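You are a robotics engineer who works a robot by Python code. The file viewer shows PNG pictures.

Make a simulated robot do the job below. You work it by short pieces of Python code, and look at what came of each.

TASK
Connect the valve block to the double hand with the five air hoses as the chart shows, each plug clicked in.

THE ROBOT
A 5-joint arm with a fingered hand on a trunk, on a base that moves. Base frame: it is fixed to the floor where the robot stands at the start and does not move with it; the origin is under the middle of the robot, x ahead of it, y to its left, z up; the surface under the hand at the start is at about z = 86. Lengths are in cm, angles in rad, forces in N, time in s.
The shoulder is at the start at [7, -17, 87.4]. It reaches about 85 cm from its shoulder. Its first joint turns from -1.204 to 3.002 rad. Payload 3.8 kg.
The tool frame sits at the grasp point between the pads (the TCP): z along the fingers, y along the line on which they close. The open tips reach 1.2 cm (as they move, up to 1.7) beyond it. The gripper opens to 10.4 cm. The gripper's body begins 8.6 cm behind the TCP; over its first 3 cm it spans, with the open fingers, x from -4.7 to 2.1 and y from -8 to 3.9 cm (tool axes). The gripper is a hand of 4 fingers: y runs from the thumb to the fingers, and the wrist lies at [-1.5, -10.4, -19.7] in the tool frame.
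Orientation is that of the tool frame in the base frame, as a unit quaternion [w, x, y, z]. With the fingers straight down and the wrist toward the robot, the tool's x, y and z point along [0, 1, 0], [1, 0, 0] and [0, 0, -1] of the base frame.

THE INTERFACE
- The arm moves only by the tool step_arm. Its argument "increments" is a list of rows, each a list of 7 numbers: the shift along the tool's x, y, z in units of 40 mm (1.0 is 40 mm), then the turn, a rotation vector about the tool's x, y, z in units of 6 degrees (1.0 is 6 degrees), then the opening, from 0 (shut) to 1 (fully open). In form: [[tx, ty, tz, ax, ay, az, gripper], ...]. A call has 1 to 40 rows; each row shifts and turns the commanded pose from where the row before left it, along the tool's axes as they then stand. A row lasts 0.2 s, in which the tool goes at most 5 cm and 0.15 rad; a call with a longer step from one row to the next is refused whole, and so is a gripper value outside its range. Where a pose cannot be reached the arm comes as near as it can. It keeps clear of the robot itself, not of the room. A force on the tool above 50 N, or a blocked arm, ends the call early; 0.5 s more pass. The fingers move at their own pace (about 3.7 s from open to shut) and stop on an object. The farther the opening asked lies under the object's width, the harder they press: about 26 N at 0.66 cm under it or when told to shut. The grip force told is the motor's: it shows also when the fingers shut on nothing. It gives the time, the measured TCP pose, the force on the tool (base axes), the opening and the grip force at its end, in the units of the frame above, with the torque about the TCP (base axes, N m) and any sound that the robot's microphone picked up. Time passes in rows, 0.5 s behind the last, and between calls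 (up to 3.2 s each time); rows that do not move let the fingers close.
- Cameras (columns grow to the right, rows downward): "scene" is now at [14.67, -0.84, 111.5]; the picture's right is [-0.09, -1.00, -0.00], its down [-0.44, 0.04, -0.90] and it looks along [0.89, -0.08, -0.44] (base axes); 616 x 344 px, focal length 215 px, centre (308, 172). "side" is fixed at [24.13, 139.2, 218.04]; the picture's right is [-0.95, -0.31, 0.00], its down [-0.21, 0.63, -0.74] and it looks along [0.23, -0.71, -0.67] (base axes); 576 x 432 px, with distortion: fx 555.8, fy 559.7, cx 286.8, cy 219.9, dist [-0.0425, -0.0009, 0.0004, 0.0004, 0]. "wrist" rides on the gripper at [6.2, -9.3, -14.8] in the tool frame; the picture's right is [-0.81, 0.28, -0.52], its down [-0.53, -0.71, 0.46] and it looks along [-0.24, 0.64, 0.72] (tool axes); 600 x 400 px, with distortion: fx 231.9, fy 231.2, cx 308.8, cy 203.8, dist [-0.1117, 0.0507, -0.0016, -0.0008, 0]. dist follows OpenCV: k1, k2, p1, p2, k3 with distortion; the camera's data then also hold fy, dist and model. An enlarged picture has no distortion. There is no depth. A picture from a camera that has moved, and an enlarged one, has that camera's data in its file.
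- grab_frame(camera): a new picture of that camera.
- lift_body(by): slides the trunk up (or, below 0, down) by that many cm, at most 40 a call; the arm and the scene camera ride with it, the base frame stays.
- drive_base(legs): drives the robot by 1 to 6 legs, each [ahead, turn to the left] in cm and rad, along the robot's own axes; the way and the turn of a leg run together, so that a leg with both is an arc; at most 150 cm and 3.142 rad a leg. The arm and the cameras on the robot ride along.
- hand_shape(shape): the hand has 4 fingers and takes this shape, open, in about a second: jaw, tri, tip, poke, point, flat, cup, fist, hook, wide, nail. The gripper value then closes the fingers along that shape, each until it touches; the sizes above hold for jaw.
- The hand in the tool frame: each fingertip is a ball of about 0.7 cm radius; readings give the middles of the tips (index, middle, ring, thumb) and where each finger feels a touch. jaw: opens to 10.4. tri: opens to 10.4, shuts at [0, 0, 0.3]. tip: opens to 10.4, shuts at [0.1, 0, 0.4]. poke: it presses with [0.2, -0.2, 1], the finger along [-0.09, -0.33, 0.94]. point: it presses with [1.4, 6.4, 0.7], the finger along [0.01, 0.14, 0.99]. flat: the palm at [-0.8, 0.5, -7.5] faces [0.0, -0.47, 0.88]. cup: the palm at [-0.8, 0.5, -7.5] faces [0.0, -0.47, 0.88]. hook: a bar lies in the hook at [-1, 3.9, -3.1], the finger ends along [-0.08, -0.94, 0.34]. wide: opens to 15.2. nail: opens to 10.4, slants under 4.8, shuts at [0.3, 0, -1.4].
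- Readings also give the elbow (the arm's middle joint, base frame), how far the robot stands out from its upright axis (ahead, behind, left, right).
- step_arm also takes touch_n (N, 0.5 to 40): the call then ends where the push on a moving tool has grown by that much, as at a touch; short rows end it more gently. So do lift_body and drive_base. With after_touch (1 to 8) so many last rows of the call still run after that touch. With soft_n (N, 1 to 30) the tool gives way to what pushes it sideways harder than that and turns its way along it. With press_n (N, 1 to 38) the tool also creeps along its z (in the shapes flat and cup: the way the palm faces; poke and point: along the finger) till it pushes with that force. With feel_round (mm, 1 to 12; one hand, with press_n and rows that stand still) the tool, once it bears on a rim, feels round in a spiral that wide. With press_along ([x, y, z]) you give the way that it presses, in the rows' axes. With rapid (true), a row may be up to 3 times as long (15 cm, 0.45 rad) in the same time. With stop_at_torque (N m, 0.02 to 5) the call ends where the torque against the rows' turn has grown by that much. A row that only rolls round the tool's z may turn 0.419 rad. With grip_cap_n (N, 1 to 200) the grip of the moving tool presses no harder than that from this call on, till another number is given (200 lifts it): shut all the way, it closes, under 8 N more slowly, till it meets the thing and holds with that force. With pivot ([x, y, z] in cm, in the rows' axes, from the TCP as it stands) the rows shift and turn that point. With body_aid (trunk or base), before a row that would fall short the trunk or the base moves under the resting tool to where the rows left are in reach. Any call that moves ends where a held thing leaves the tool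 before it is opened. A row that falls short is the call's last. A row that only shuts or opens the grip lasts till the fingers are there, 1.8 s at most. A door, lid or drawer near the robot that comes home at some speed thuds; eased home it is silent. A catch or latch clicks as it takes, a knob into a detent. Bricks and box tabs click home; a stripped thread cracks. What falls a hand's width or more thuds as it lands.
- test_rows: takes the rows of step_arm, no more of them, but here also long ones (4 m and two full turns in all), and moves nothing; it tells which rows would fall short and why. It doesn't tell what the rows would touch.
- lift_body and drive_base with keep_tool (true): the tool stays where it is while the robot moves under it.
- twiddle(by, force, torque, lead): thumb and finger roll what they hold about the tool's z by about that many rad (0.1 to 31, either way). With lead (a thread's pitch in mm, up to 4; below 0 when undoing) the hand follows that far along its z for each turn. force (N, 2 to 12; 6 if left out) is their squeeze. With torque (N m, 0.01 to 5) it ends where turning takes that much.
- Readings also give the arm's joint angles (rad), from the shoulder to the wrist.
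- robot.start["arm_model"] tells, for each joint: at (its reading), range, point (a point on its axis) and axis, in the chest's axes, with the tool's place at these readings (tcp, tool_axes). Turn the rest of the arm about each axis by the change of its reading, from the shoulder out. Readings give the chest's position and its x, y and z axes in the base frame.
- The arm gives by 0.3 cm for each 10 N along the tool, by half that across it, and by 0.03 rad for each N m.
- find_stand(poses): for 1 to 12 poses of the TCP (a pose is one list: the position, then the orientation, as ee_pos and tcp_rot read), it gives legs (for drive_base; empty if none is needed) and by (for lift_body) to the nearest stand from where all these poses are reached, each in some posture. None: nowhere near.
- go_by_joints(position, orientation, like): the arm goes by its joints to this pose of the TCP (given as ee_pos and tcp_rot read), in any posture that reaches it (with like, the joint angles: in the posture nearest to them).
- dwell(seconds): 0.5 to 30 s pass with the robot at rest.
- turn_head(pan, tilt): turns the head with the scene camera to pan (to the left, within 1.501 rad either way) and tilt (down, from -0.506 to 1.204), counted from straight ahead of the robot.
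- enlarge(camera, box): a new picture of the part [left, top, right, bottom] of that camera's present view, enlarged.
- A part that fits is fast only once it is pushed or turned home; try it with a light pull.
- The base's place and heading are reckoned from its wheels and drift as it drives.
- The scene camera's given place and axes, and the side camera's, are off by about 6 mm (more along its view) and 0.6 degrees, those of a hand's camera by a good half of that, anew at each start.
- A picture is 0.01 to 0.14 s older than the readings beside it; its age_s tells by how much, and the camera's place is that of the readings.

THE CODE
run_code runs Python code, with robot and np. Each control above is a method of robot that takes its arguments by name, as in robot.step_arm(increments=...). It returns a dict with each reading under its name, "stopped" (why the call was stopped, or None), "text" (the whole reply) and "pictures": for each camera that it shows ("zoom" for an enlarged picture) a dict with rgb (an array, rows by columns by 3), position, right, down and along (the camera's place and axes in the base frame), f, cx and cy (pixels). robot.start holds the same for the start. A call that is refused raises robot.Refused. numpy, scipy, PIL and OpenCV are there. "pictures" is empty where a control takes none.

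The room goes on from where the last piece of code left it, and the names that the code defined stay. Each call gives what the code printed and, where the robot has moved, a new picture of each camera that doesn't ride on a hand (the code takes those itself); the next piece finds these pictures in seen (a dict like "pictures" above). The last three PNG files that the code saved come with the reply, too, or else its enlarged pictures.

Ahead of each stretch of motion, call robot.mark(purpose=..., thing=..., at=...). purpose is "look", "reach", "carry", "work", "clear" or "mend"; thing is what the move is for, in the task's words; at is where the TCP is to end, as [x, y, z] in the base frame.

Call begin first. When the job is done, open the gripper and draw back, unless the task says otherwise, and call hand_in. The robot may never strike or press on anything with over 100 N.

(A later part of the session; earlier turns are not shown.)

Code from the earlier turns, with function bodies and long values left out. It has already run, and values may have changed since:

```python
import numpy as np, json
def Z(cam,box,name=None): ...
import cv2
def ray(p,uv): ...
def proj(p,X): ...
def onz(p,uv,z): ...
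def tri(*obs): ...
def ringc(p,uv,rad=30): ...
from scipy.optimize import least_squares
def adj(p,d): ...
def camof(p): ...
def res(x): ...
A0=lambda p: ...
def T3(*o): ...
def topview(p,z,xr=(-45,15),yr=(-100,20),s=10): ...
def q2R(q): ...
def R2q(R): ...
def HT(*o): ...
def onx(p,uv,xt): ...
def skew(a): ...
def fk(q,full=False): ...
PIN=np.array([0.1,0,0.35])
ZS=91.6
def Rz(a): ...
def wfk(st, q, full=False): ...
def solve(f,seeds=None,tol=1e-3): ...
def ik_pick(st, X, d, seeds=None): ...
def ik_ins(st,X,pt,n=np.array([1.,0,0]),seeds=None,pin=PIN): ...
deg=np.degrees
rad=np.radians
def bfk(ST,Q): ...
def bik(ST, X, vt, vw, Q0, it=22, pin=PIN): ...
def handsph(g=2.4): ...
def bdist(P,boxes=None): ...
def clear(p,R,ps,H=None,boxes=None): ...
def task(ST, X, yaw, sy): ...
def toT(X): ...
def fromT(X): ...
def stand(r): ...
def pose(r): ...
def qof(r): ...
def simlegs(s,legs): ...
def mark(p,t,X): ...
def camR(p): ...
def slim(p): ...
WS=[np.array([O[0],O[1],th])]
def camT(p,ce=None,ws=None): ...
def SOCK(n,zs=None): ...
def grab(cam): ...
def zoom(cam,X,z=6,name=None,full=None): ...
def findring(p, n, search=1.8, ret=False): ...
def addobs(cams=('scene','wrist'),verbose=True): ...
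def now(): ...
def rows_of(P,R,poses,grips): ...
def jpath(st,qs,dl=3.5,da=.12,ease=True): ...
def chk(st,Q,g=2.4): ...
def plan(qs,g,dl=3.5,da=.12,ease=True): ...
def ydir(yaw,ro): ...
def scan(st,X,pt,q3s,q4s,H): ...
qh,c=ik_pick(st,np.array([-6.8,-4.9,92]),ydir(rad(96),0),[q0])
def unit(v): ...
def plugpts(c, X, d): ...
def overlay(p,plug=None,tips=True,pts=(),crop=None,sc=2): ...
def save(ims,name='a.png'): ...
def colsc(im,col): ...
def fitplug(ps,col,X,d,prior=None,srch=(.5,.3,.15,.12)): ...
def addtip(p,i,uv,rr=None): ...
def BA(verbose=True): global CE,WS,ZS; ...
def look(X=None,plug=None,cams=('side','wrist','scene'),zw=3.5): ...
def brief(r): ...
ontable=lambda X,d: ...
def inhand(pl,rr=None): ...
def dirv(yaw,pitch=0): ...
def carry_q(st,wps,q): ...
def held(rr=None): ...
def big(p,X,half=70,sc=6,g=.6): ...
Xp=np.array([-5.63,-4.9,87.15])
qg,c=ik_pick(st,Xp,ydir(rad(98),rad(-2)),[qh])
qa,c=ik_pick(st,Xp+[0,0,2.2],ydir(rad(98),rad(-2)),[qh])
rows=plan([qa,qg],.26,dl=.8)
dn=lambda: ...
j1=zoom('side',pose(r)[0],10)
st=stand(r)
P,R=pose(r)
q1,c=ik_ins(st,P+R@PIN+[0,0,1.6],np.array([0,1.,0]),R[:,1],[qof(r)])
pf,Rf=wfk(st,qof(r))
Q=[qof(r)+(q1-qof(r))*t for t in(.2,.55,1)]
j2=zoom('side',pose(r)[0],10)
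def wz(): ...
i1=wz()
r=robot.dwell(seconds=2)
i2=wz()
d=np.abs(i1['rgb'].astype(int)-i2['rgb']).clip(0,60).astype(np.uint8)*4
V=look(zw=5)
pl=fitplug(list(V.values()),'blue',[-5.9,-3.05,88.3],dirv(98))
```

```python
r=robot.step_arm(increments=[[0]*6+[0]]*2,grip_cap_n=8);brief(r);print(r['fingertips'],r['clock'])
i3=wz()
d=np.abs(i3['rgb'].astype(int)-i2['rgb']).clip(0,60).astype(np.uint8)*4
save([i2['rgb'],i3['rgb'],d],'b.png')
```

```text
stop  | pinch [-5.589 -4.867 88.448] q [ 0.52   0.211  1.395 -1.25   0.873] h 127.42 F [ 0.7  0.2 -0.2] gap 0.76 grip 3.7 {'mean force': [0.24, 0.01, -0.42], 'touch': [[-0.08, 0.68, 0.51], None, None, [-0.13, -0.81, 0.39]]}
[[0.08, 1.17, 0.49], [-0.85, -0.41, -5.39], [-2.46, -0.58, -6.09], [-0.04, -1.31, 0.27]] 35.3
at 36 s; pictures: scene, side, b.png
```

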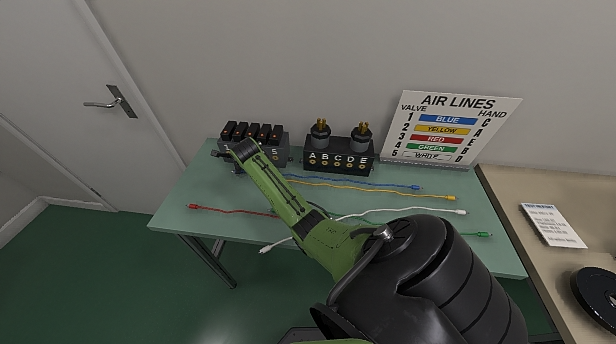

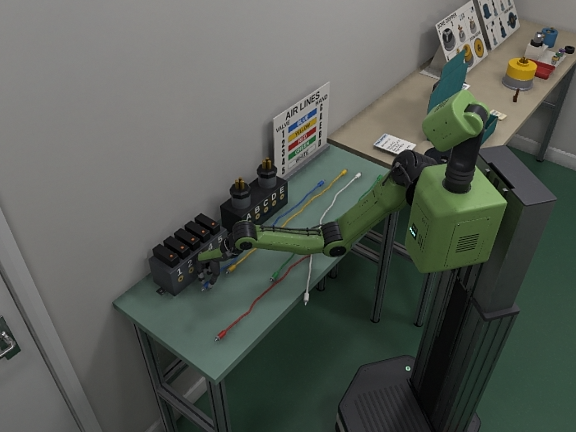

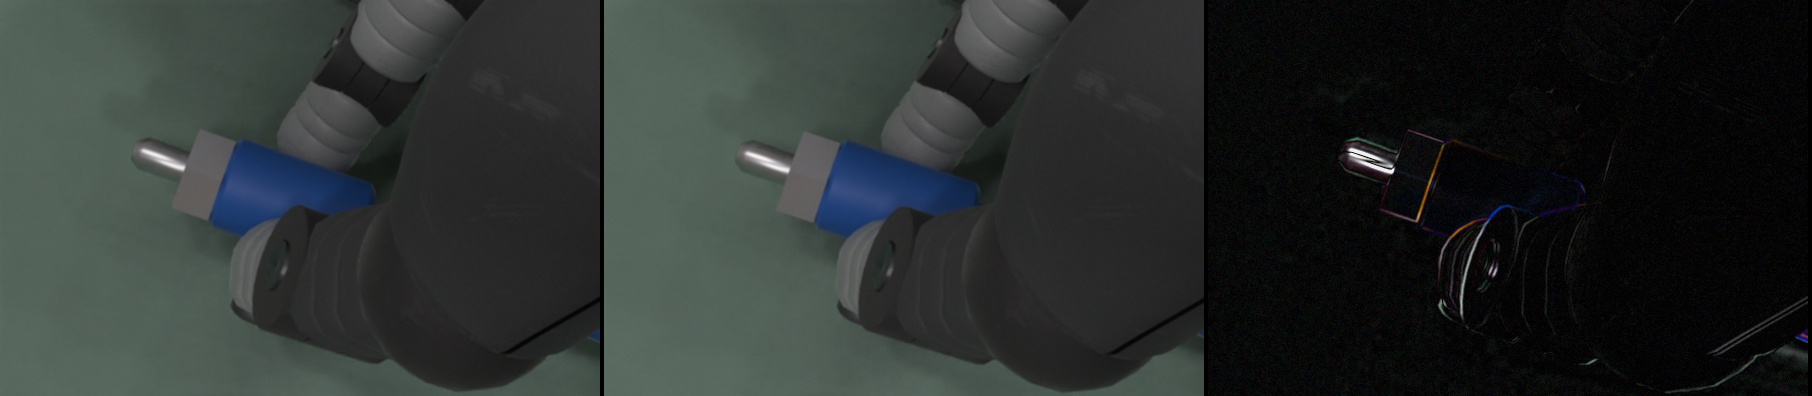

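```python
HX,Hd=inhand(pl);st=stand(r)
qs=carry_q(st,[((-5,-2,94.5),62),((-4,-.5,93.3),18),((-3.5,0,ZS),0)],qof(r))
rows=plan(qs,0,dl=1.6,da=.1)
mark('carry','blue air hose plug to valve 1',wfk(st,qs[-1])[0])
r=robot.step_arm(increments=rows);brief(r);print(r['fingertips'])
print(held())
V=look(held()[0],held())
i4=wz();save([i3['rgb'],i4['rgb']],'b.png')
```

```text
in hand: hex front [ 1.838 -0.045  1.18 ] dir [0.924 0.01  0.382] alpha 22.4 beta 0.6 ahead of pinch 1.92 axis off [-0.039 -0.065  0.097]
   ((-5, -2, 94.5), 62) [ 0.738  0.192  1.307 -1.683  1.507] c=0.000 roll 25 [2.91, 1.56, 4.08]
   ((-4, -0.5, 93.3), 18) [ 0.747  0.129  1.237 -1.675  2.358] c=0.000 roll 44 [4.49, 4.27, 6.56]
   ((-3.5, 0, 91.53180266931707), 0) [ 0.685  0.101  1.246 -1.529  2.727] c=0.000 roll 54 [3.66, 3.75, 7.61]
22 rows; clear [2.0, 0.5, 2.37] every row is in reach
stop  | pinch [-5.353 -0.088 91.415] q [ 0.688  0.101  1.243 -1.529  2.726] h 127.42 F [ 0.4  0.3 -0.6] gap 0.6 grip 3.8 {'touch': [[0.03, 0.69, 0.47], None, None, [-0.01, -0.67, 0.39]]}
[[0.08, 1.17, 0.49], [-0.85, -0.41, -5.39], [-2.56, -0.6, -6.22], [0.02, -1.33, 0.44]]
(array([-3.43 ,  0.035, 91.404]), array([ 1.   ,  0.   , -0.002]))
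at 42 s; pictures: scene, side, a.png, b.png
```

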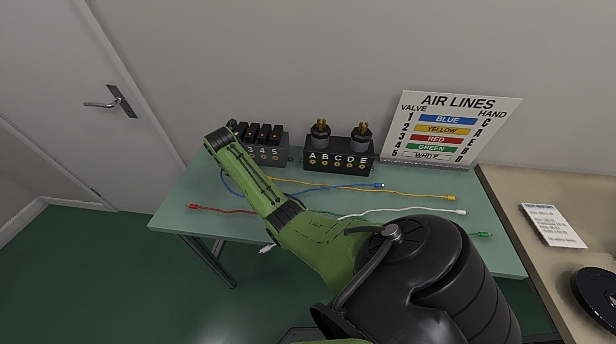

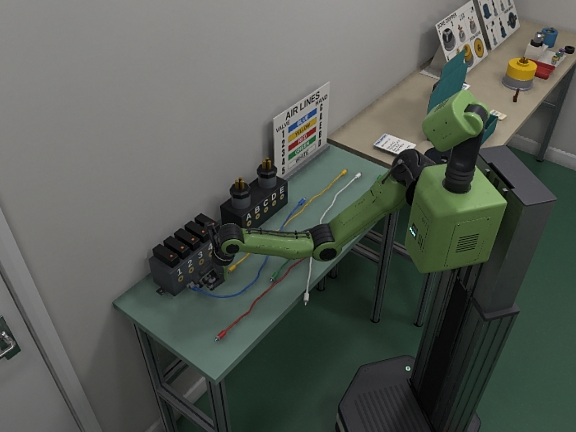

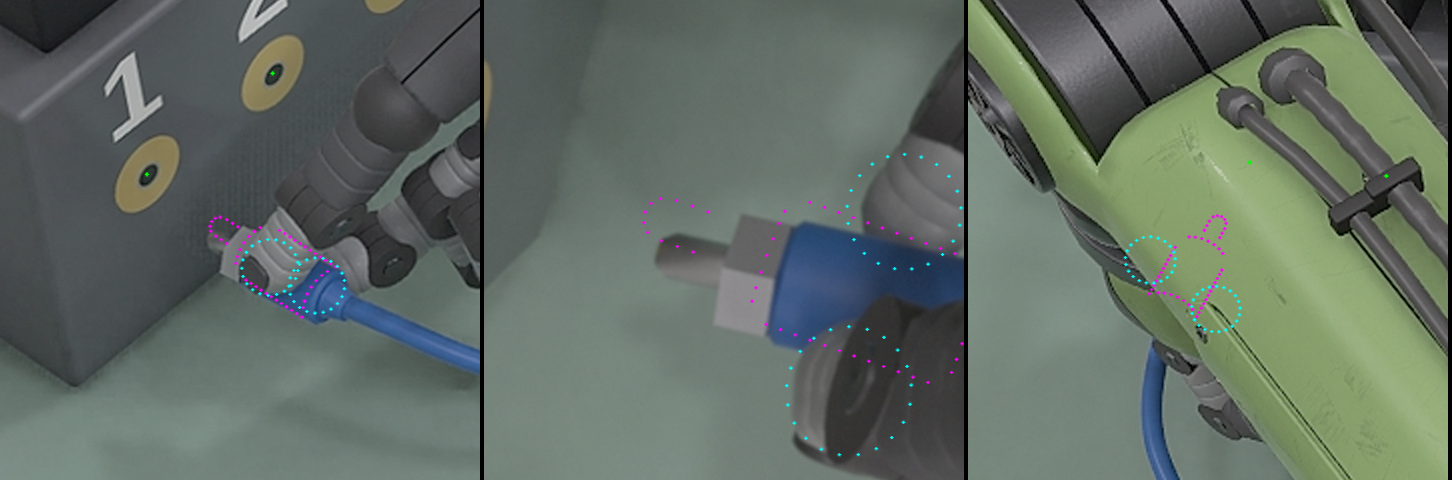

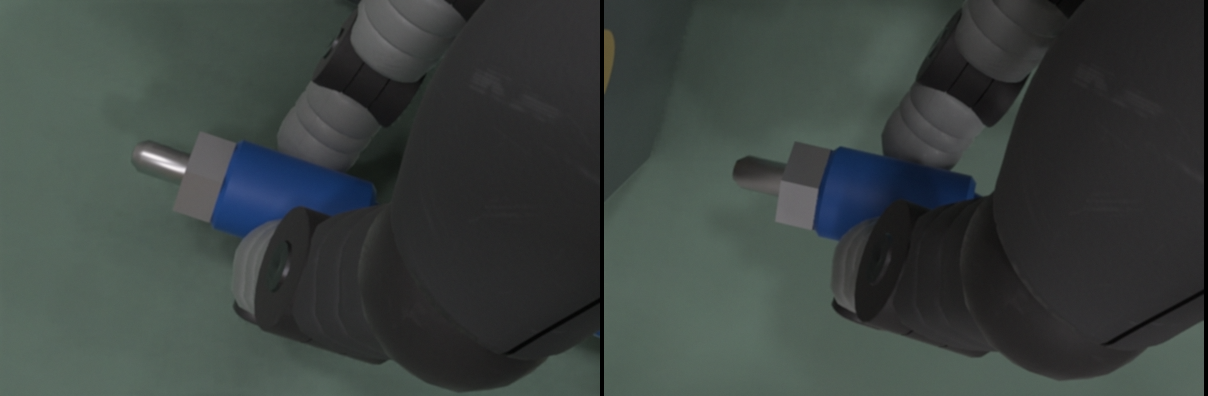

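```python
X0,d0=held()
ps_=zoom('side',X0+[.5,0,0],13);pw=zoom('wrist',X0+[.5,0,0],5)
def grid(p,sc=2,step=50,g=.7):
    im=cv2.resize(p['rgb'],None,fx=sc,fy=sc,interpolation=cv2.INTER_CUBIC);return (255*(im/255.)**g).astype(np.uint8)
save([overlay(ps_,tips=False)]);save([overlay(pw,tips=False)],'b.png')
print(findring(ps_,'1'),findring(pw,'1'))
```

```text
(array([205.916, 165.992]), array([-0.014, -0.002]), np.float64(1.1053529584707065), 63) (array([134.574, 137.307]), array([0.023, 0.05 ]), np.float64(1.1115203278899384), 63)
at 46 s; pictures: a.png, b.png
```

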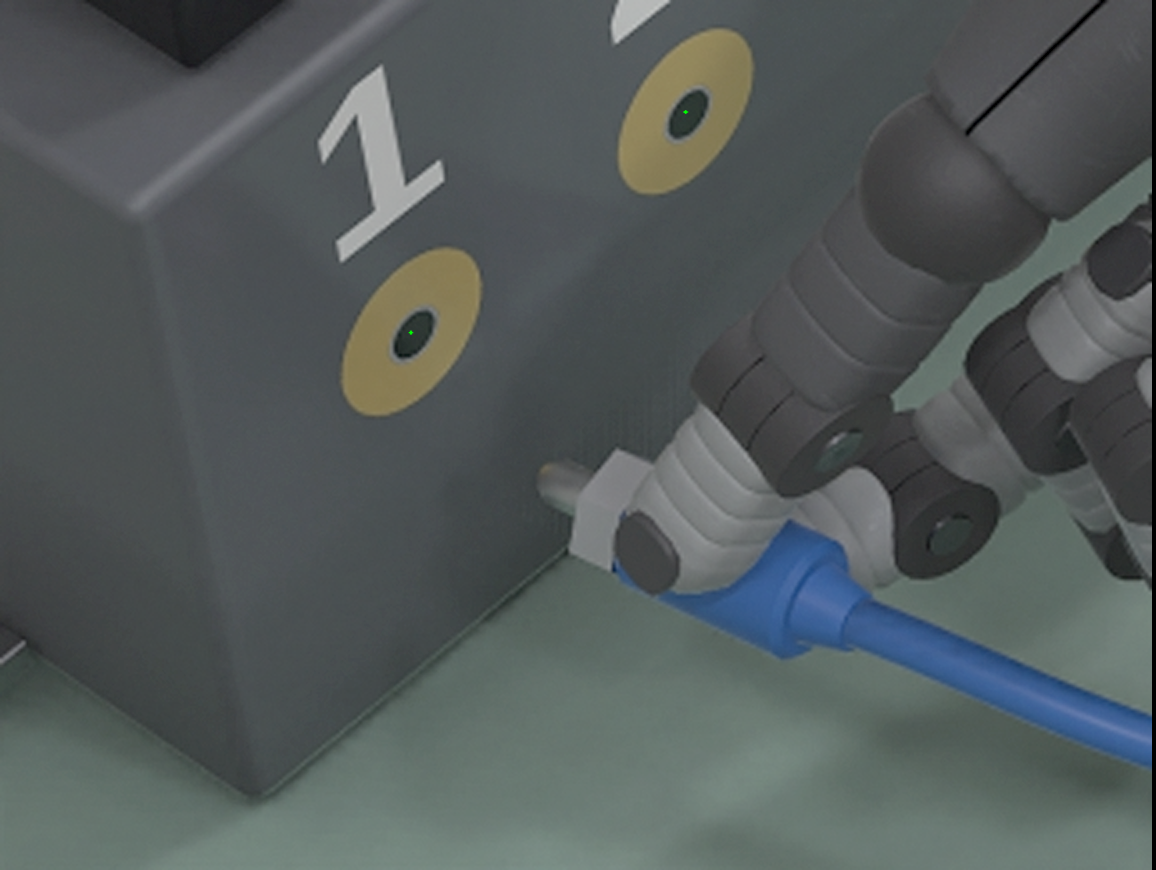

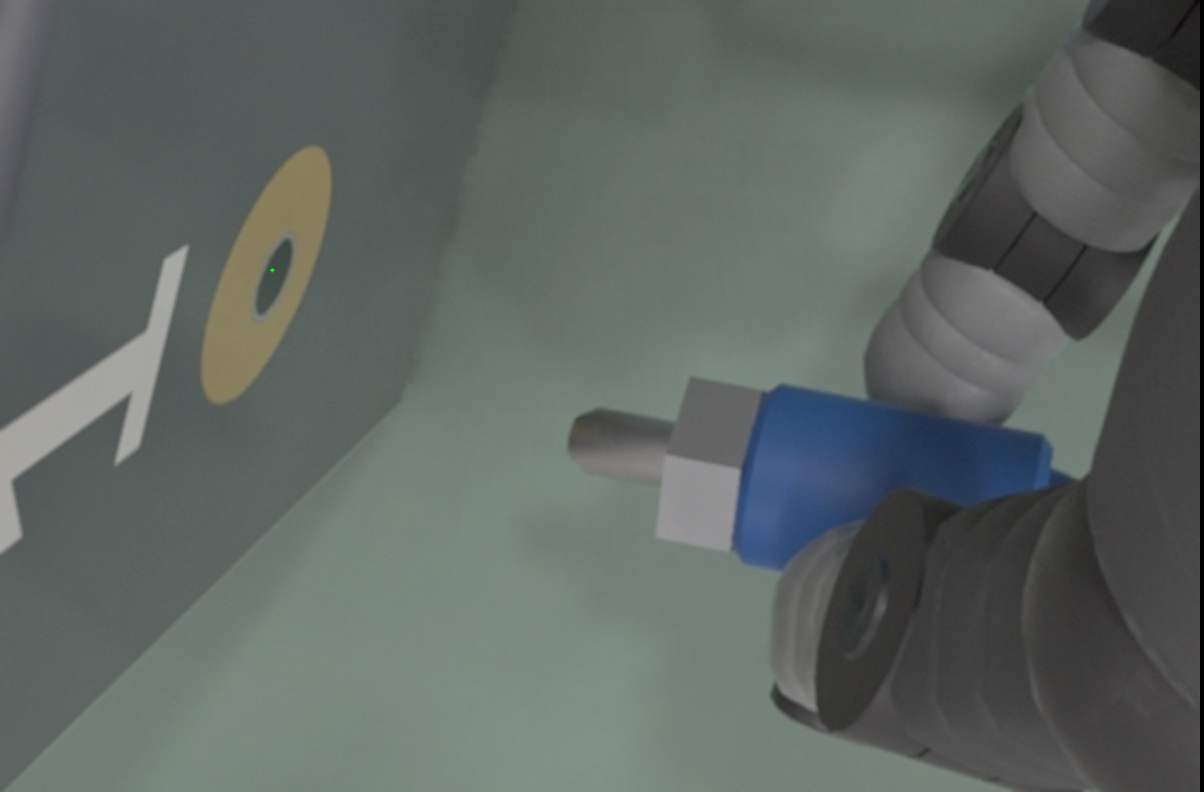

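```python
def manual(M,w=2.):
    # M: (picture, s along the plug, pixel in the doubled picture)
    C=[camT(p) for p,_,_ in M]
    return lambda X,d:np.concatenate([w*(proj(c,X+s_*d)[0]-np.array(uv)/2) for c,(p,s_,uv) in zip(C,M)])
def mfit(M,X0,d0):
    f=manual(M);so=least_squares(lambda x:np.r_[f(x[:3],unit(x[3:])),(x[:3]-X0)/.5,(x[3:]-d0)/.15],np.r_[X0,d0]);return so.x[:3],unit(so.x[3:])
M=[(ps_,.75,(562,483)),(ps_,-3.6,(856,623)),(pw,.75,(598,440))]
pl=mfit(M,X0,d0);print(pl)
pl=fitplug([pw],'blue',*pl,prior=manual(M),srch=(.3,.15,.12));inhand(pl);print(manual(M,1)(*pl))
save([overlay(p,pl,crop=pl[0]-pl[1],pts=[pl[0]-3.6*pl[1]]) for p in(ps_,pw)])
```

```text
(array([-3.721,  0.405, 91.429]), array([ 0.992,  0.125, -0.021]))
plug [-3.696  0.403 91.394] yaw 8.7 pitch 0.0 n [21] med 0.15 [-1.161]
in hand: hex front [ 1.478 -0.255  1.361] dir [ 0.868 -0.08   0.49 ] alpha 29.4 beta -4.6 ahead of pinch 1.71 axis off [-0.108 -0.117  0.173]
[-2.361  0.097  2.349 -0.061 -0.377 -0.103]
at 46 s; pictures: a.png
```

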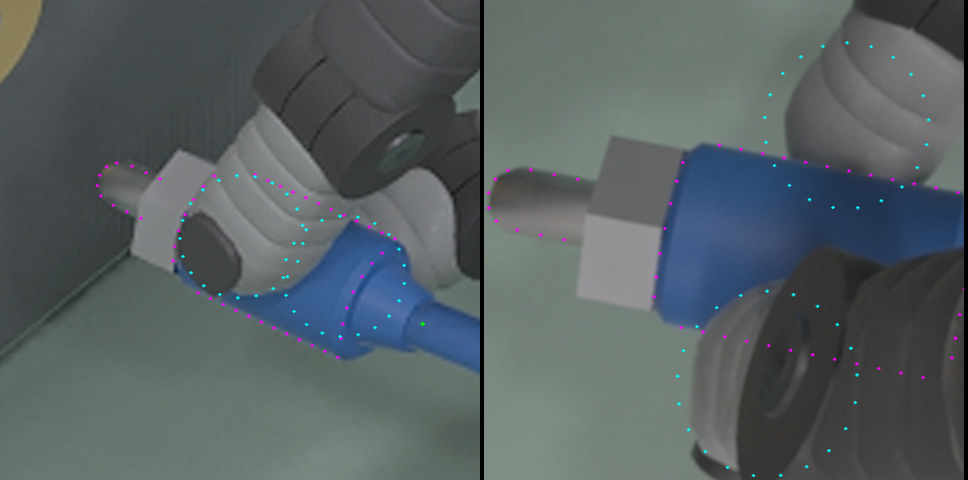

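```python
def relrows(pl,targets,g=0,dl=.6,da=.05,ease=True):
    # rows that take the plug (as seen) to the targets, on the arm's own five-joint manifold
    st=stand(r);q=qof(r);P,R=wfk(st,q);hx=R.T@(pl[0]-P);hd=R.T@pl[1];qs=[q]
    for X,d in targets:
        q,c=ik_ins(st,np.array(X,float),hd,unit(d),[q],pin=hx);qs.append(q)
        assert c<.02,('no reach',c,q)
    Q=jpath(st,qs,dl,da,ease);print('to',q,len(Q),'rows',chk(st,Q,1.3))
    return rows_of(P,R,[wfk(st,q) for q in Q],[g]*len(Q)),wfk(st,q)[0]
HX,Hd=inhand(pl)
rows,end=relrows(pl,[(SOCK('1')+[-1.5,0,0],dirv(-.7))])
mark('carry','blue air hose plug to valve 1',end)
r=robot.step_arm(increments=rows);brief(r)
def see(n):
    global ps_,pw,X0,d0
    X0,d0=held();ps_=zoom('side',X0-[.5,0,0],16);pw=zoom('wrist',X0-[.3,0,0],5.5)
    save([overlay(ps_,(X0,d0),tips=False)]);save([overlay(pw,(X0,d0),tips=False)],'b.png')
    print(X0,d0,findring(ps_,n),findring(pw,n))
see('1')
```

```text
in hand: hex front [ 1.478 -0.255  1.361] dir [ 0.868 -0.08   0.49 ] alpha 29.4 beta -4.6 ahead of pinch 1.71 axis off [-0.108 -0.117  0.173]
to [ 0.698  0.115  1.201 -1.45   2.901] 6 rows [2.48, 3.53, 6.7]
stop  | pinch [-3.193 -0.319 91.563] q [ 0.696  0.117  1.204 -1.449  2.899] h 127.42 F [ 0.4 -0.1  0.2] gap 0.61 grip 3.2 {'touch': [[0.03, 0.66, 0.56], None, None, [0.01, -0.71, 0.47]]}
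[-1.478 -0.105 91.567] [ 1.    -0.012  0.003] (array([221.811, 186.896]), array([-0.021, -0.008]), np.float64(1.105702792335793), 58) (array([186.757, 176.985]), array([-0.219,  0.41 ]), np.float64(1.0886227194708218), 63)
at 49 s; pictures: scene, side, a.png, b.png
```

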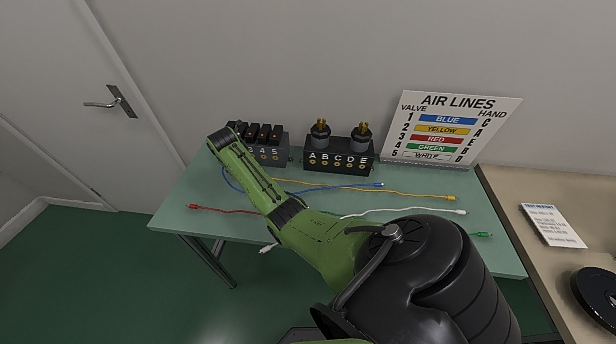

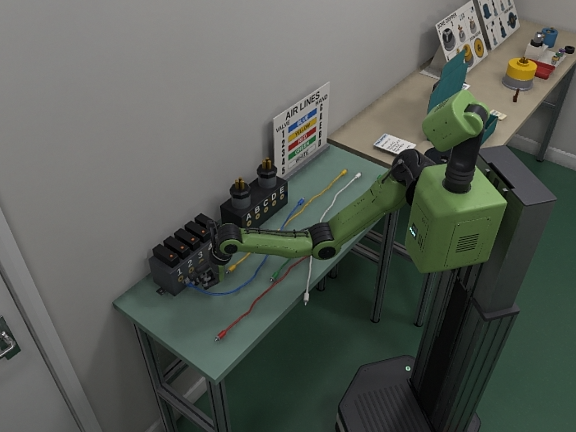

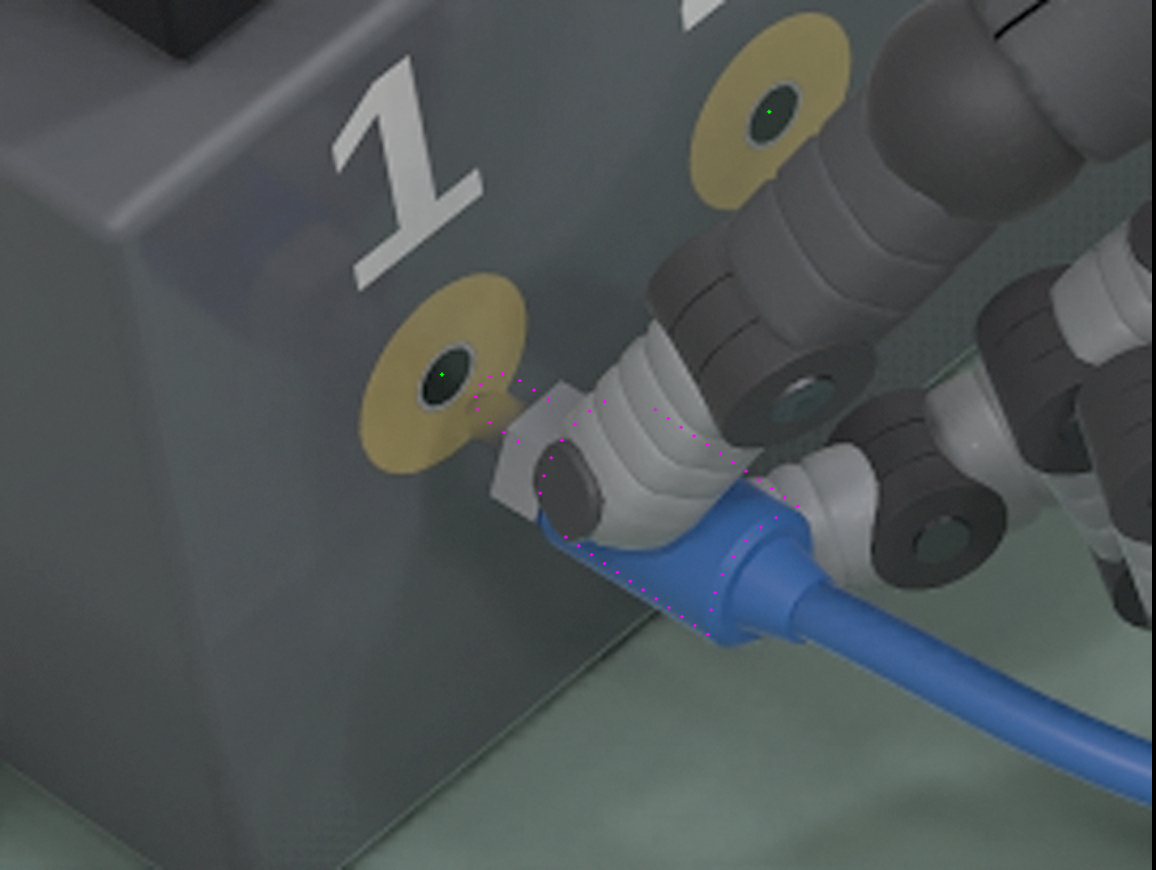

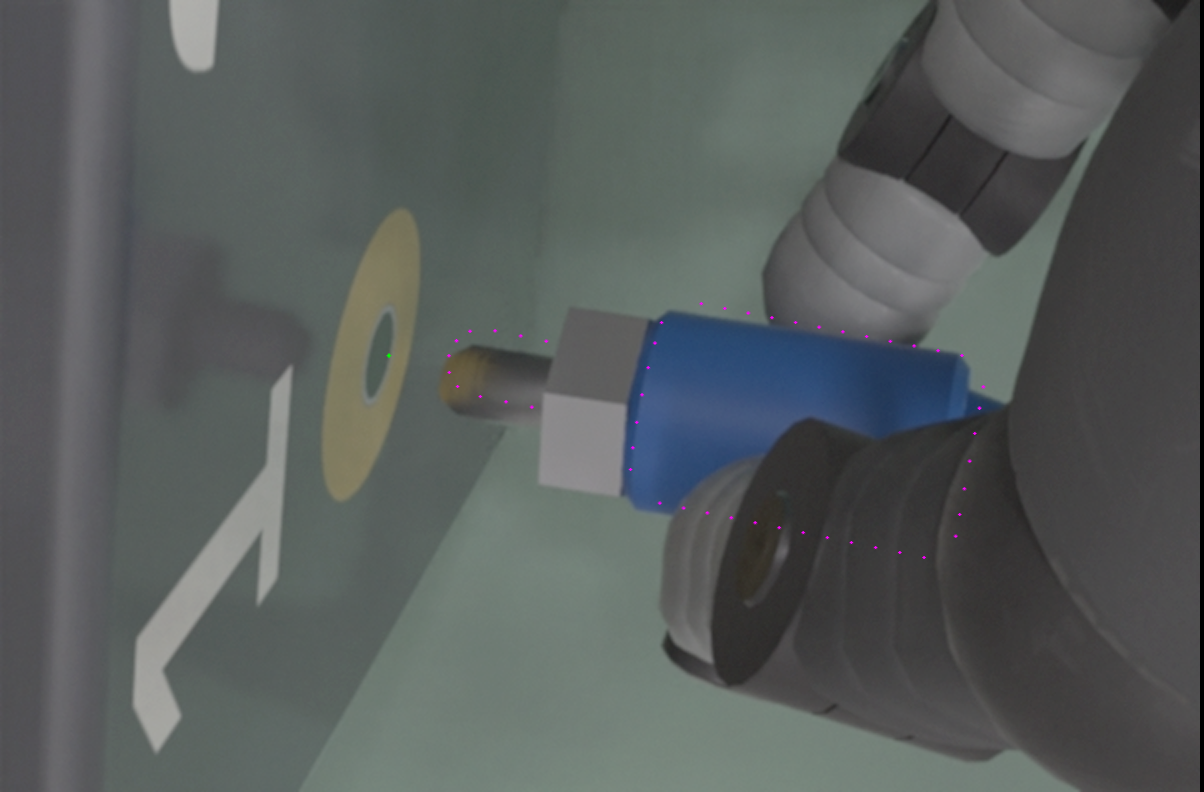

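```python
def anchor(p,n,uv=None):
    # shift this picture's camera so that the socket is seen where it is
    if uv is None:
        f=findring(p,n)
        if f is None: print('no ring in',p['cam']);return
        uv=f[0]
    c=camT(p);o,d=ray(c,uv);e=SOCK(n)-o;e-=d*(e@d);w=WS[0 if p['cam']=='side' else p['k']]
    p['position']=p['position']+Rz(w[2])@e;print('anchor',p['cam'],e)
anchor(ps_,'1');anchor(pw,'1')
M=[(ps_,.75,(493,412)),(ps_,-3.5,(810,610)),(pw,.75,(475,381))]
pl=mfit(M,X0,d0);print(pl)
pl=fitplug([pw],'blue',*pl,prior=manual(M),srch=(.3,.15,.12));inhand(pl);print(manual(M,1)(*pl),'tip',pl[0]+pl[1]-SOCK('1'))
save([overlay(p,pl,crop=pl[0]-pl[1]*.6,pts=[pl[0]-3.5*pl[1]]) for p in(ps_,pw)])
```

```text
anchor side [ 0.008  0.015 -0.002]
anchor wrist [-0.112  0.005 -0.03 ]
(array([-1.544,  0.039, 91.544]), array([1.   , 0.028, 0.009]))
plug [-1.519  0.038 91.539] yaw 1.9 pitch 1.0 n [21] med 0.24 [-0.999]
in hand: hex front [ 1.37  -0.3    1.458] dir [ 0.849 -0.114  0.516] alpha 31.3 beta -6.6 ahead of pinch 1.68 axis off [-0.16  -0.107  0.239]
[ 0.176  0.074 -0.137 -0.053 -2.533  0.203] tip [-0.52   0.071  0.024]
at 49 s; pictures: a.png
```

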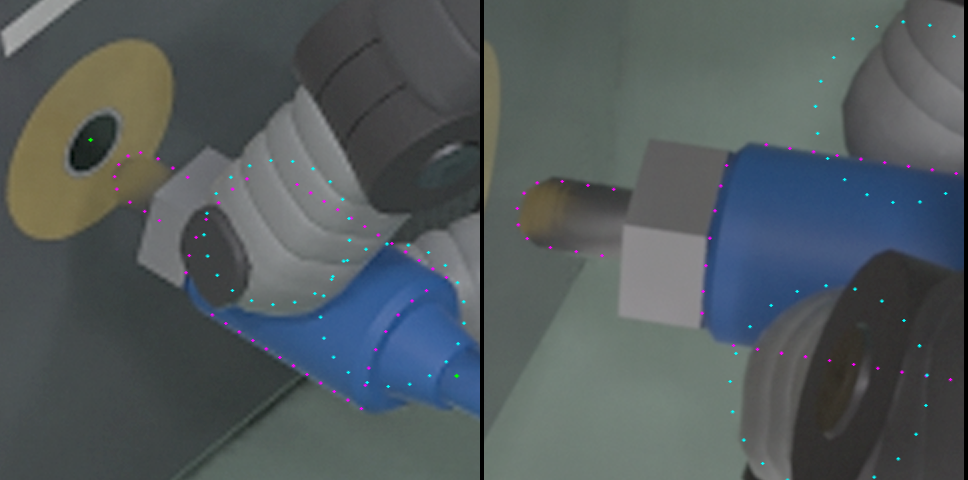

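```python
HX,Hd=inhand(pl)
rows,end=relrows(pl,[(SOCK('1')+[-1.2,-.02,0],dirv(0.5)),(SOCK('1')+[0,-.02,0],dirv(0.5))],dl=.2,ease=False)
mark('work','blue air hose plug into valve 1',end)
r=robot.step_arm(increments=rows,touch_n=2.5);brief(r);print(r['fingertips'])
see('1')
```

```text
in hand: hex front [ 1.37  -0.3    1.458] dir [ 0.849 -0.114  0.516] alpha 31.3 beta -6.6 ahead of pinch 1.68 axis off [-0.16  -0.107  0.239]
to [ 0.752  0.13   1.109 -1.438  2.907] 8 rows [0.86, 1.92, 5.24]
stop stopped in row 7: the force on the tool changed by as much as was asked; the commanded pose now lies on the row's line, as far along as the tool got | pinch [-2.487 -0.308 91.584] q [ 0.737  0.12   1.14  -1.454  2.92 ] h 127.42 F [-1.2 -0.3  0. ] gap 0.69 grip 5.2 {'touch': [[0.0, 0.83, 0.5], None, None, [0.01, -0.65, 0.44]]}
[[0.08, 1.17, 0.49], [-0.82, -0.32, -5.6], [-2.48, -0.51, -6.38], [0.03, -1.23, 0.3]]
[-0.805  0.004 91.515] [ 1.     0.006 -0.008] (array([252.48 , 186.875]), array([-0.02 , -0.007]), np.float64(1.1060784168242852), 50) None
at 51 s; pictures: scene, side, a.png, b.png
```

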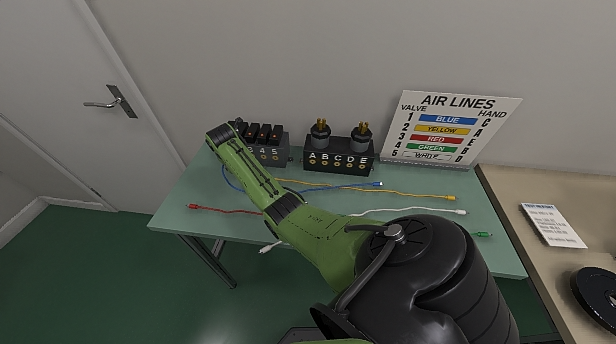

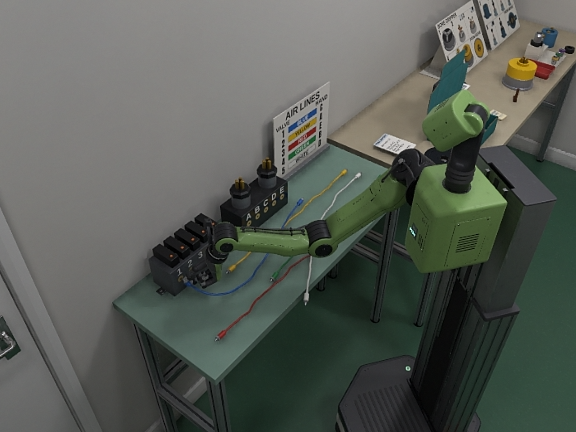

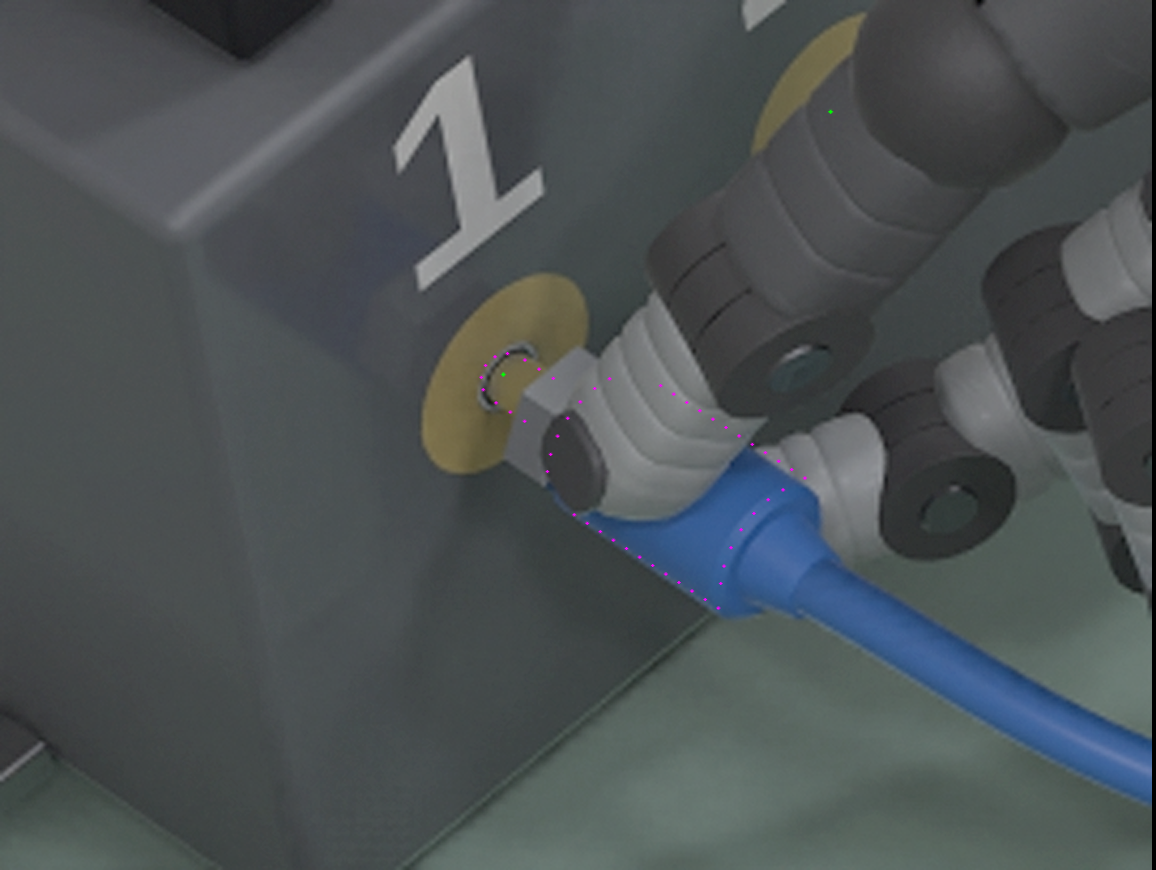

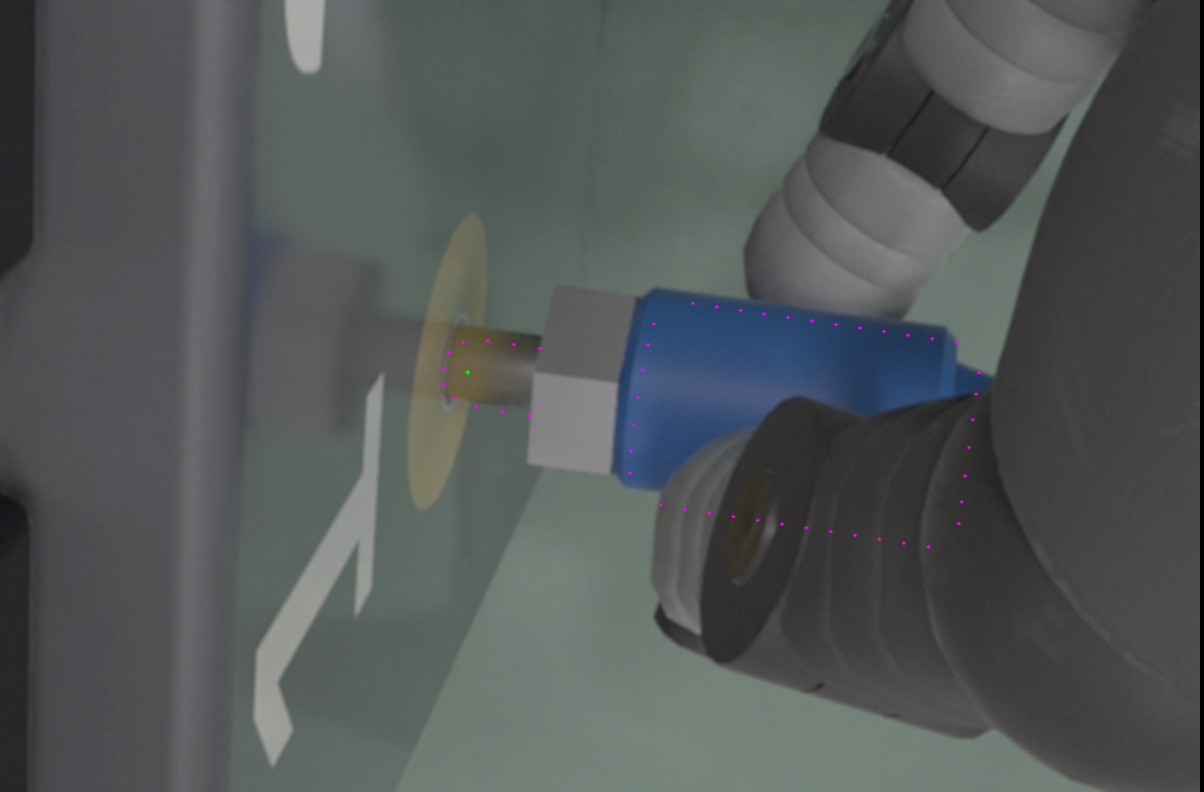

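```python
def shift(v,g=0,dl=.15,**kw):
    global r
    X,d=held();rows,end=relrows((X,d),[(X+np.array(v),d)],g=g,dl=dl,ease=False)
    r=robot.step_arm(increments=rows+[[0]*6+[g]]*kw.pop('hold',0),**kw);brief(r)
def see2():
    global ps_,pw,X0,d0
    X0,d0=held();ps_=zoom('side',X0-[.5,0,0],16);pw=zoom('wrist',X0-[.3,0,0],5.5)
    save([grid(p,1) for p in(ps_,pw)]);print(X0,d0)
shift([.7,0,0],touch_n=7,grip_cap_n=10);print(r['fingertips']);see2()
```

```text
to [ 0.759  0.127  1.1   -1.443  2.912] 5 rows [1.01, 2.06, 5.39]
stop stopped in row 5: the force on the tool changed by as much as was asked; the commanded pose now lies on the row's line, as far along as the tool got | pinch [-2.202 -0.186 91.593] q [ 0.75   0.124  1.114 -1.45   2.915] h 127.42 F [-3.3 -0.5 -0.3] gap 0.56 grip 10.0 {'touch': [[-0.04, 0.82, 0.52], None, None, [-0.15, -0.59, 0.38]]}
[[0.08, 1.17, 0.49], [-0.78, -0.2, -5.85], [-2.5, -0.43, -6.6], [-0.12, -1.05, 0.35]]
[-0.52   0.125 91.52 ] [ 1.     0.006 -0.009]
at 53 s; pictures: scene, side, a.png
```

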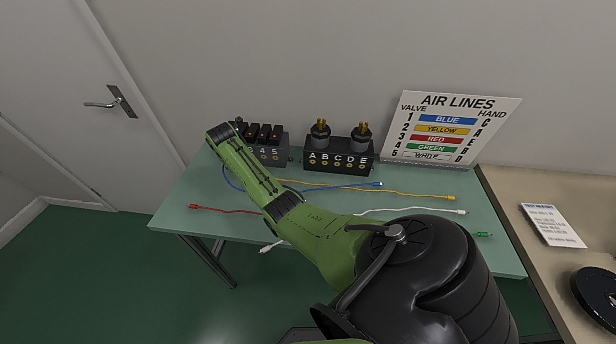

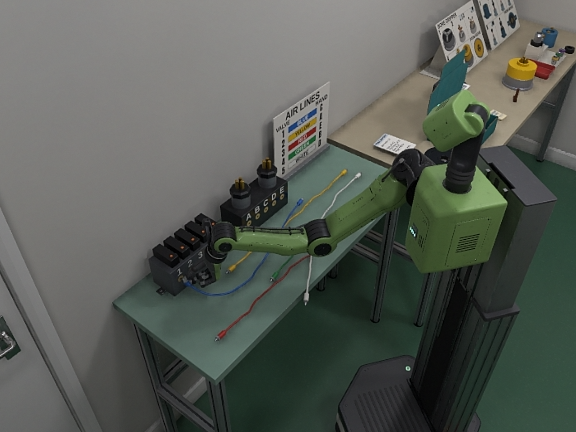

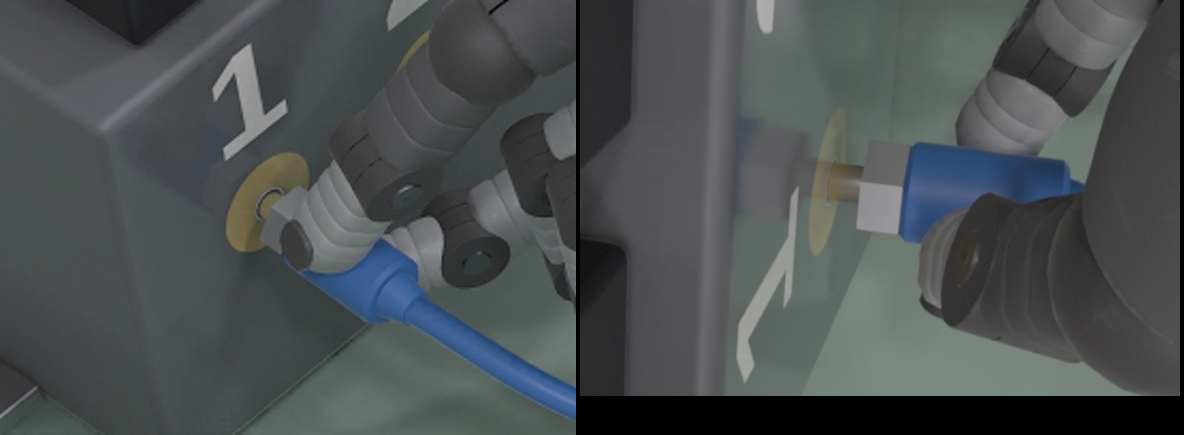

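```python
shift([.75,.03,0],dl=.11,touch_n=12,grip_cap_n=14);print(r['text']);see2()
```

```text
to [ 0.774  0.131  1.069 -1.436  2.907] 7 rows [0.65, 1.69, 5.02]
stop  | pinch [-1.599 -0.236 91.792] q [ 0.77   0.131  1.082 -1.442  2.906] h 127.38 F [-9.9 -2.   1.2] gap 0.55 grip 14.1 {'touch': [[-0.12, 0.73, 0.61], None, None, [0.09, -0.51, 0.55]]}
clock: 55.0
ee_pos: [88.8, 41.12, 91.95]
tcp_rot: [-0.412, 0.806, -0.32, 0.279]
force: [-10.0, 1.5, 1.2]
wrist_torque: [-0.03, 0.0, 0.02]
finger_gap: 0.55
gripper_force: 14.1
shape: tip
fingertips: [[0.0, 1.23, 0.51], [-0.78, -0.2, -5.85], [-2.5, -0.43, -6.6], [0.22, -1.03, 0.13]]
touch: [[-0.12, 0.73, 0.61], -, -, [0.09, -0.51, 0.55]]
joint angles: [0.77, 0.131, 0.0, 1.082, 0.0, -1.442, 2.906]
elbow: [52.37, 23.76, 105.23]
joints allow a turn about the tool's z of: [0.0, 0.0]
trunk travel left (down, up): [-72.6, 21.4]
robot x, y, heading: [13.42, 23.79, 0.584]
stands out: [74.5, 27.2, 30.9, 32.5]
chest position: [13.31, 23.83, 127.38]
chest axes: [[0.8358, 0.549, 0.0015], [-0.549, 0.8359, -0.0011], [-0.0019, 0.0001, 1.0]]
head pan, tilt: [-0.799, 0.85]
[ 0.082  0.078 91.722] [ 1.     0.007 -0.006]
at 55 s; pictures: scene, side, a.png
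```

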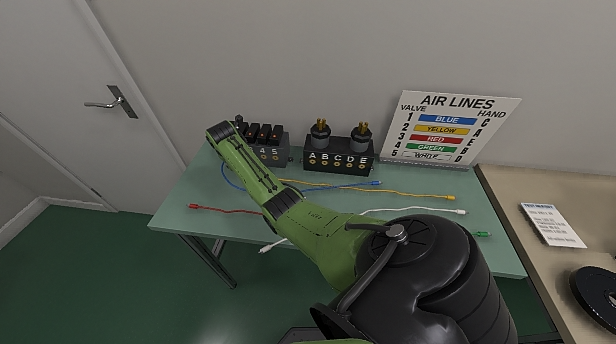

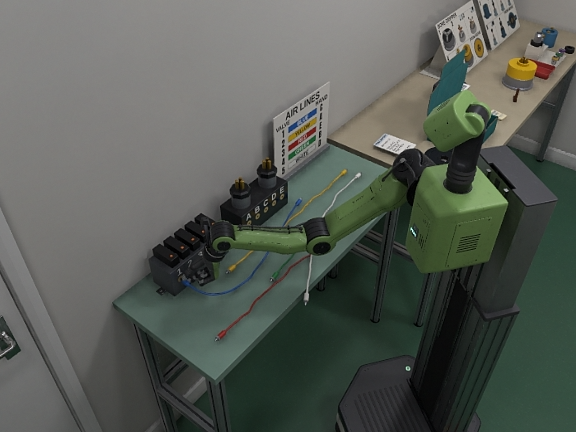

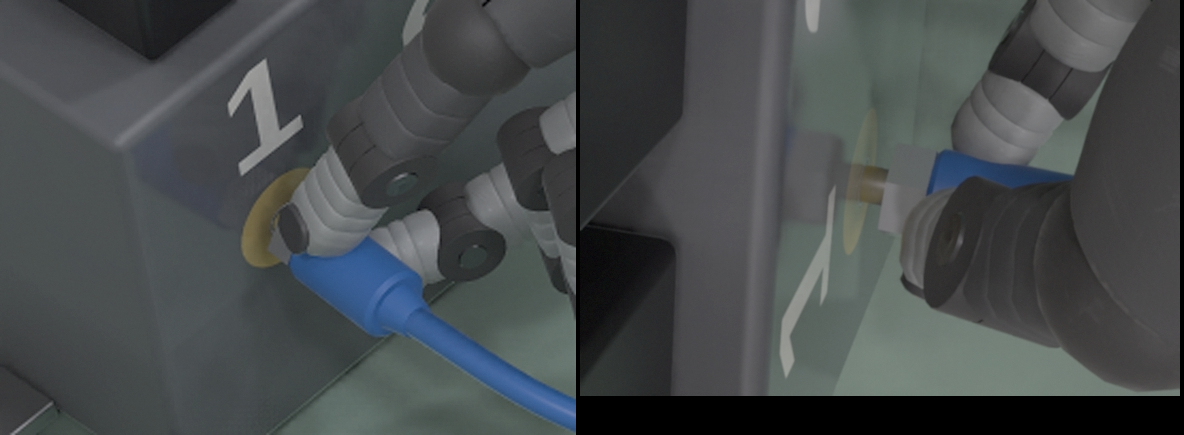

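```python
print(robot.grab_frame(camera='wrist')['text'])
see('1')
```

```text
taken
[ 0.082  0.078 91.722] [ 1.     0.007 -0.006] None None
at 55 s; pictures: a.png, b.png
```

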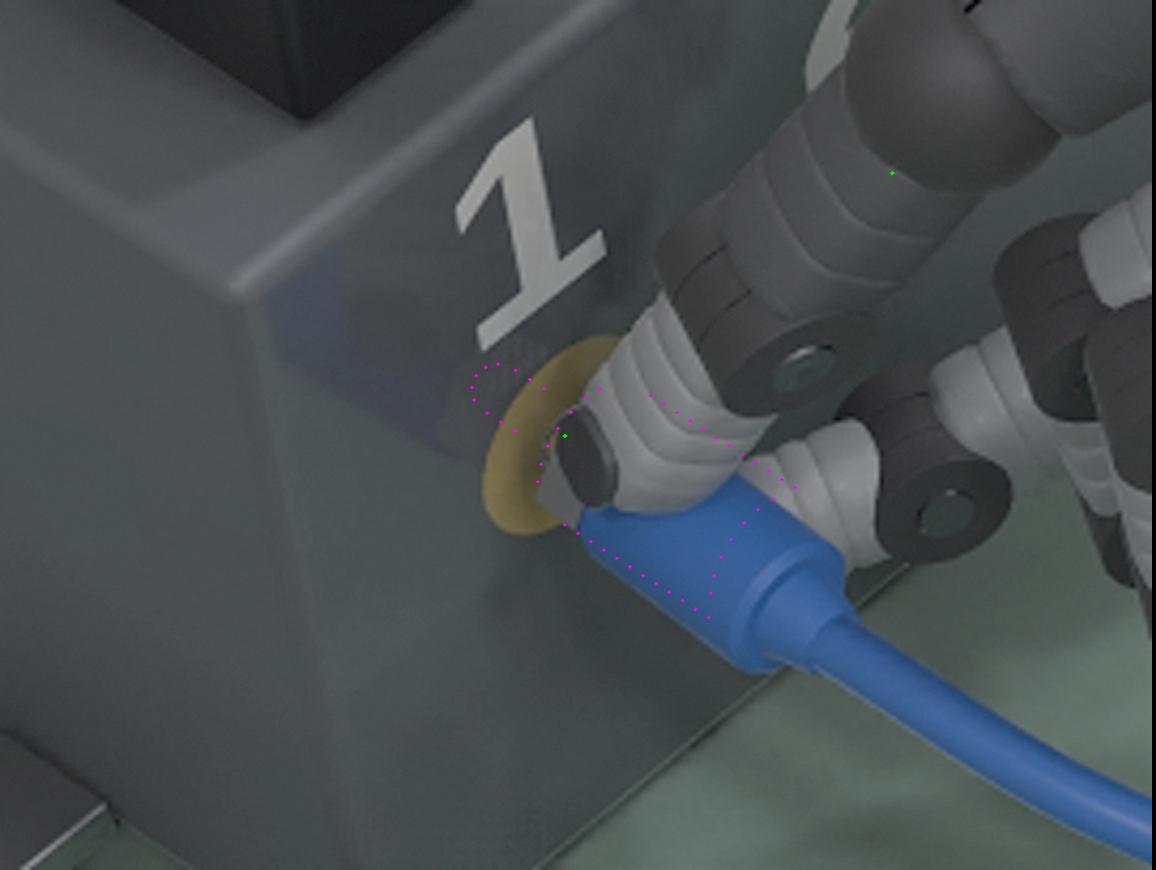

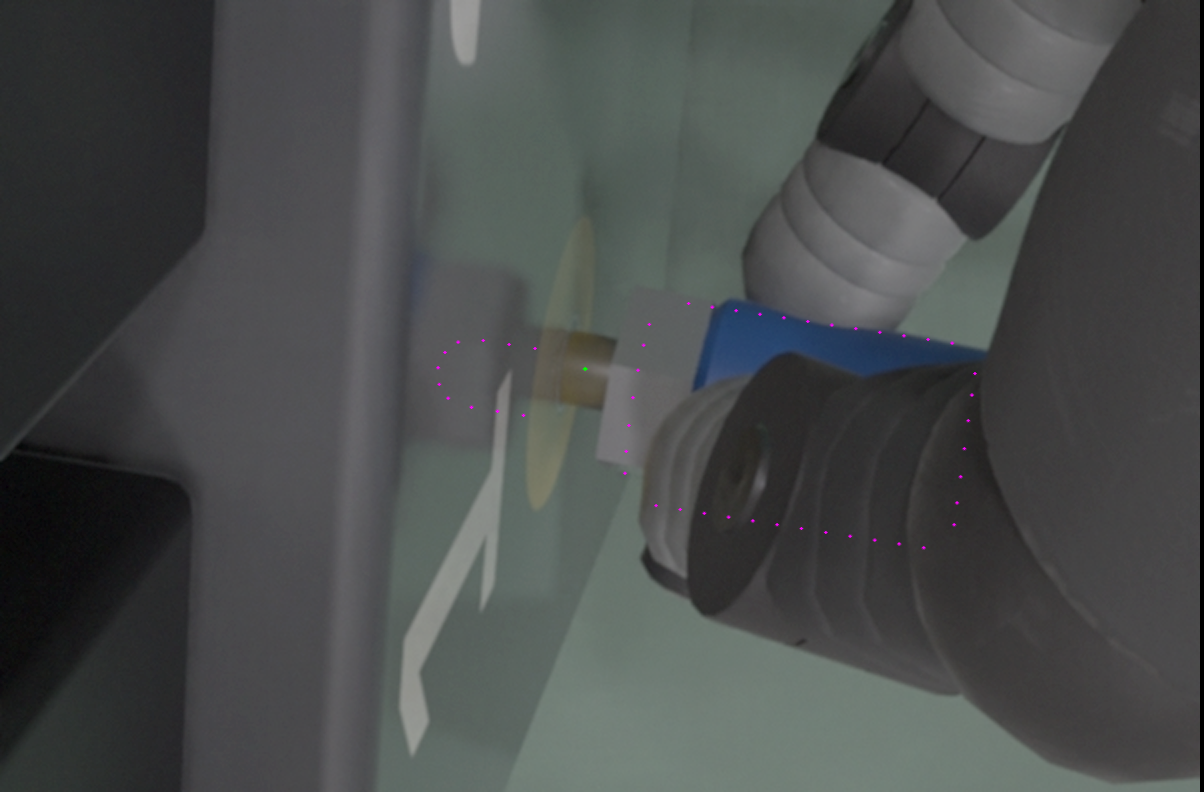

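```python
mark('work','blue air hose plug into valve 1',pose(r)[0])
shift([-.25,0,-.05],dl=.15)
r=robot.step_arm(increments=[[0]*6+[.17]]);brief(r);print(r['fingertips'])
see('1')
```

```text
to [ 0.762  0.129  1.096 -1.445  2.909] 2 rows [0.95, 1.99, 5.32]
stop  | pinch [-1.768 -0.21  91.882] q [ 0.766  0.129  1.093 -1.445  2.906] h 127.35 F [-7.4 -0.3  0.2] gap 0.58 grip 13.8 {'touch': [[-0.06, 0.83, 0.64], None, None, [0.11, -0.53, 0.52]]}
stop  | pinch [-1.662 -0.237 91.713] q [ 0.764  0.129  1.094 -1.443  2.909] h 127.43 F [-0.3  0.4 -0.3] gap 2.07 grip 0.2 {'mean force': [-1.58, -0.21, 0.37]}
[[0.13, 1.68, 0.36], [-0.89, -0.41, -4.89], [-2.49, -0.64, -5.63], [-0.02, -1.72, 0.29]]
[ 0.019  0.075 91.643] [ 1.     0.006 -0.007] None None
at 58 s; pictures: scene, side, a.png, b.png
```

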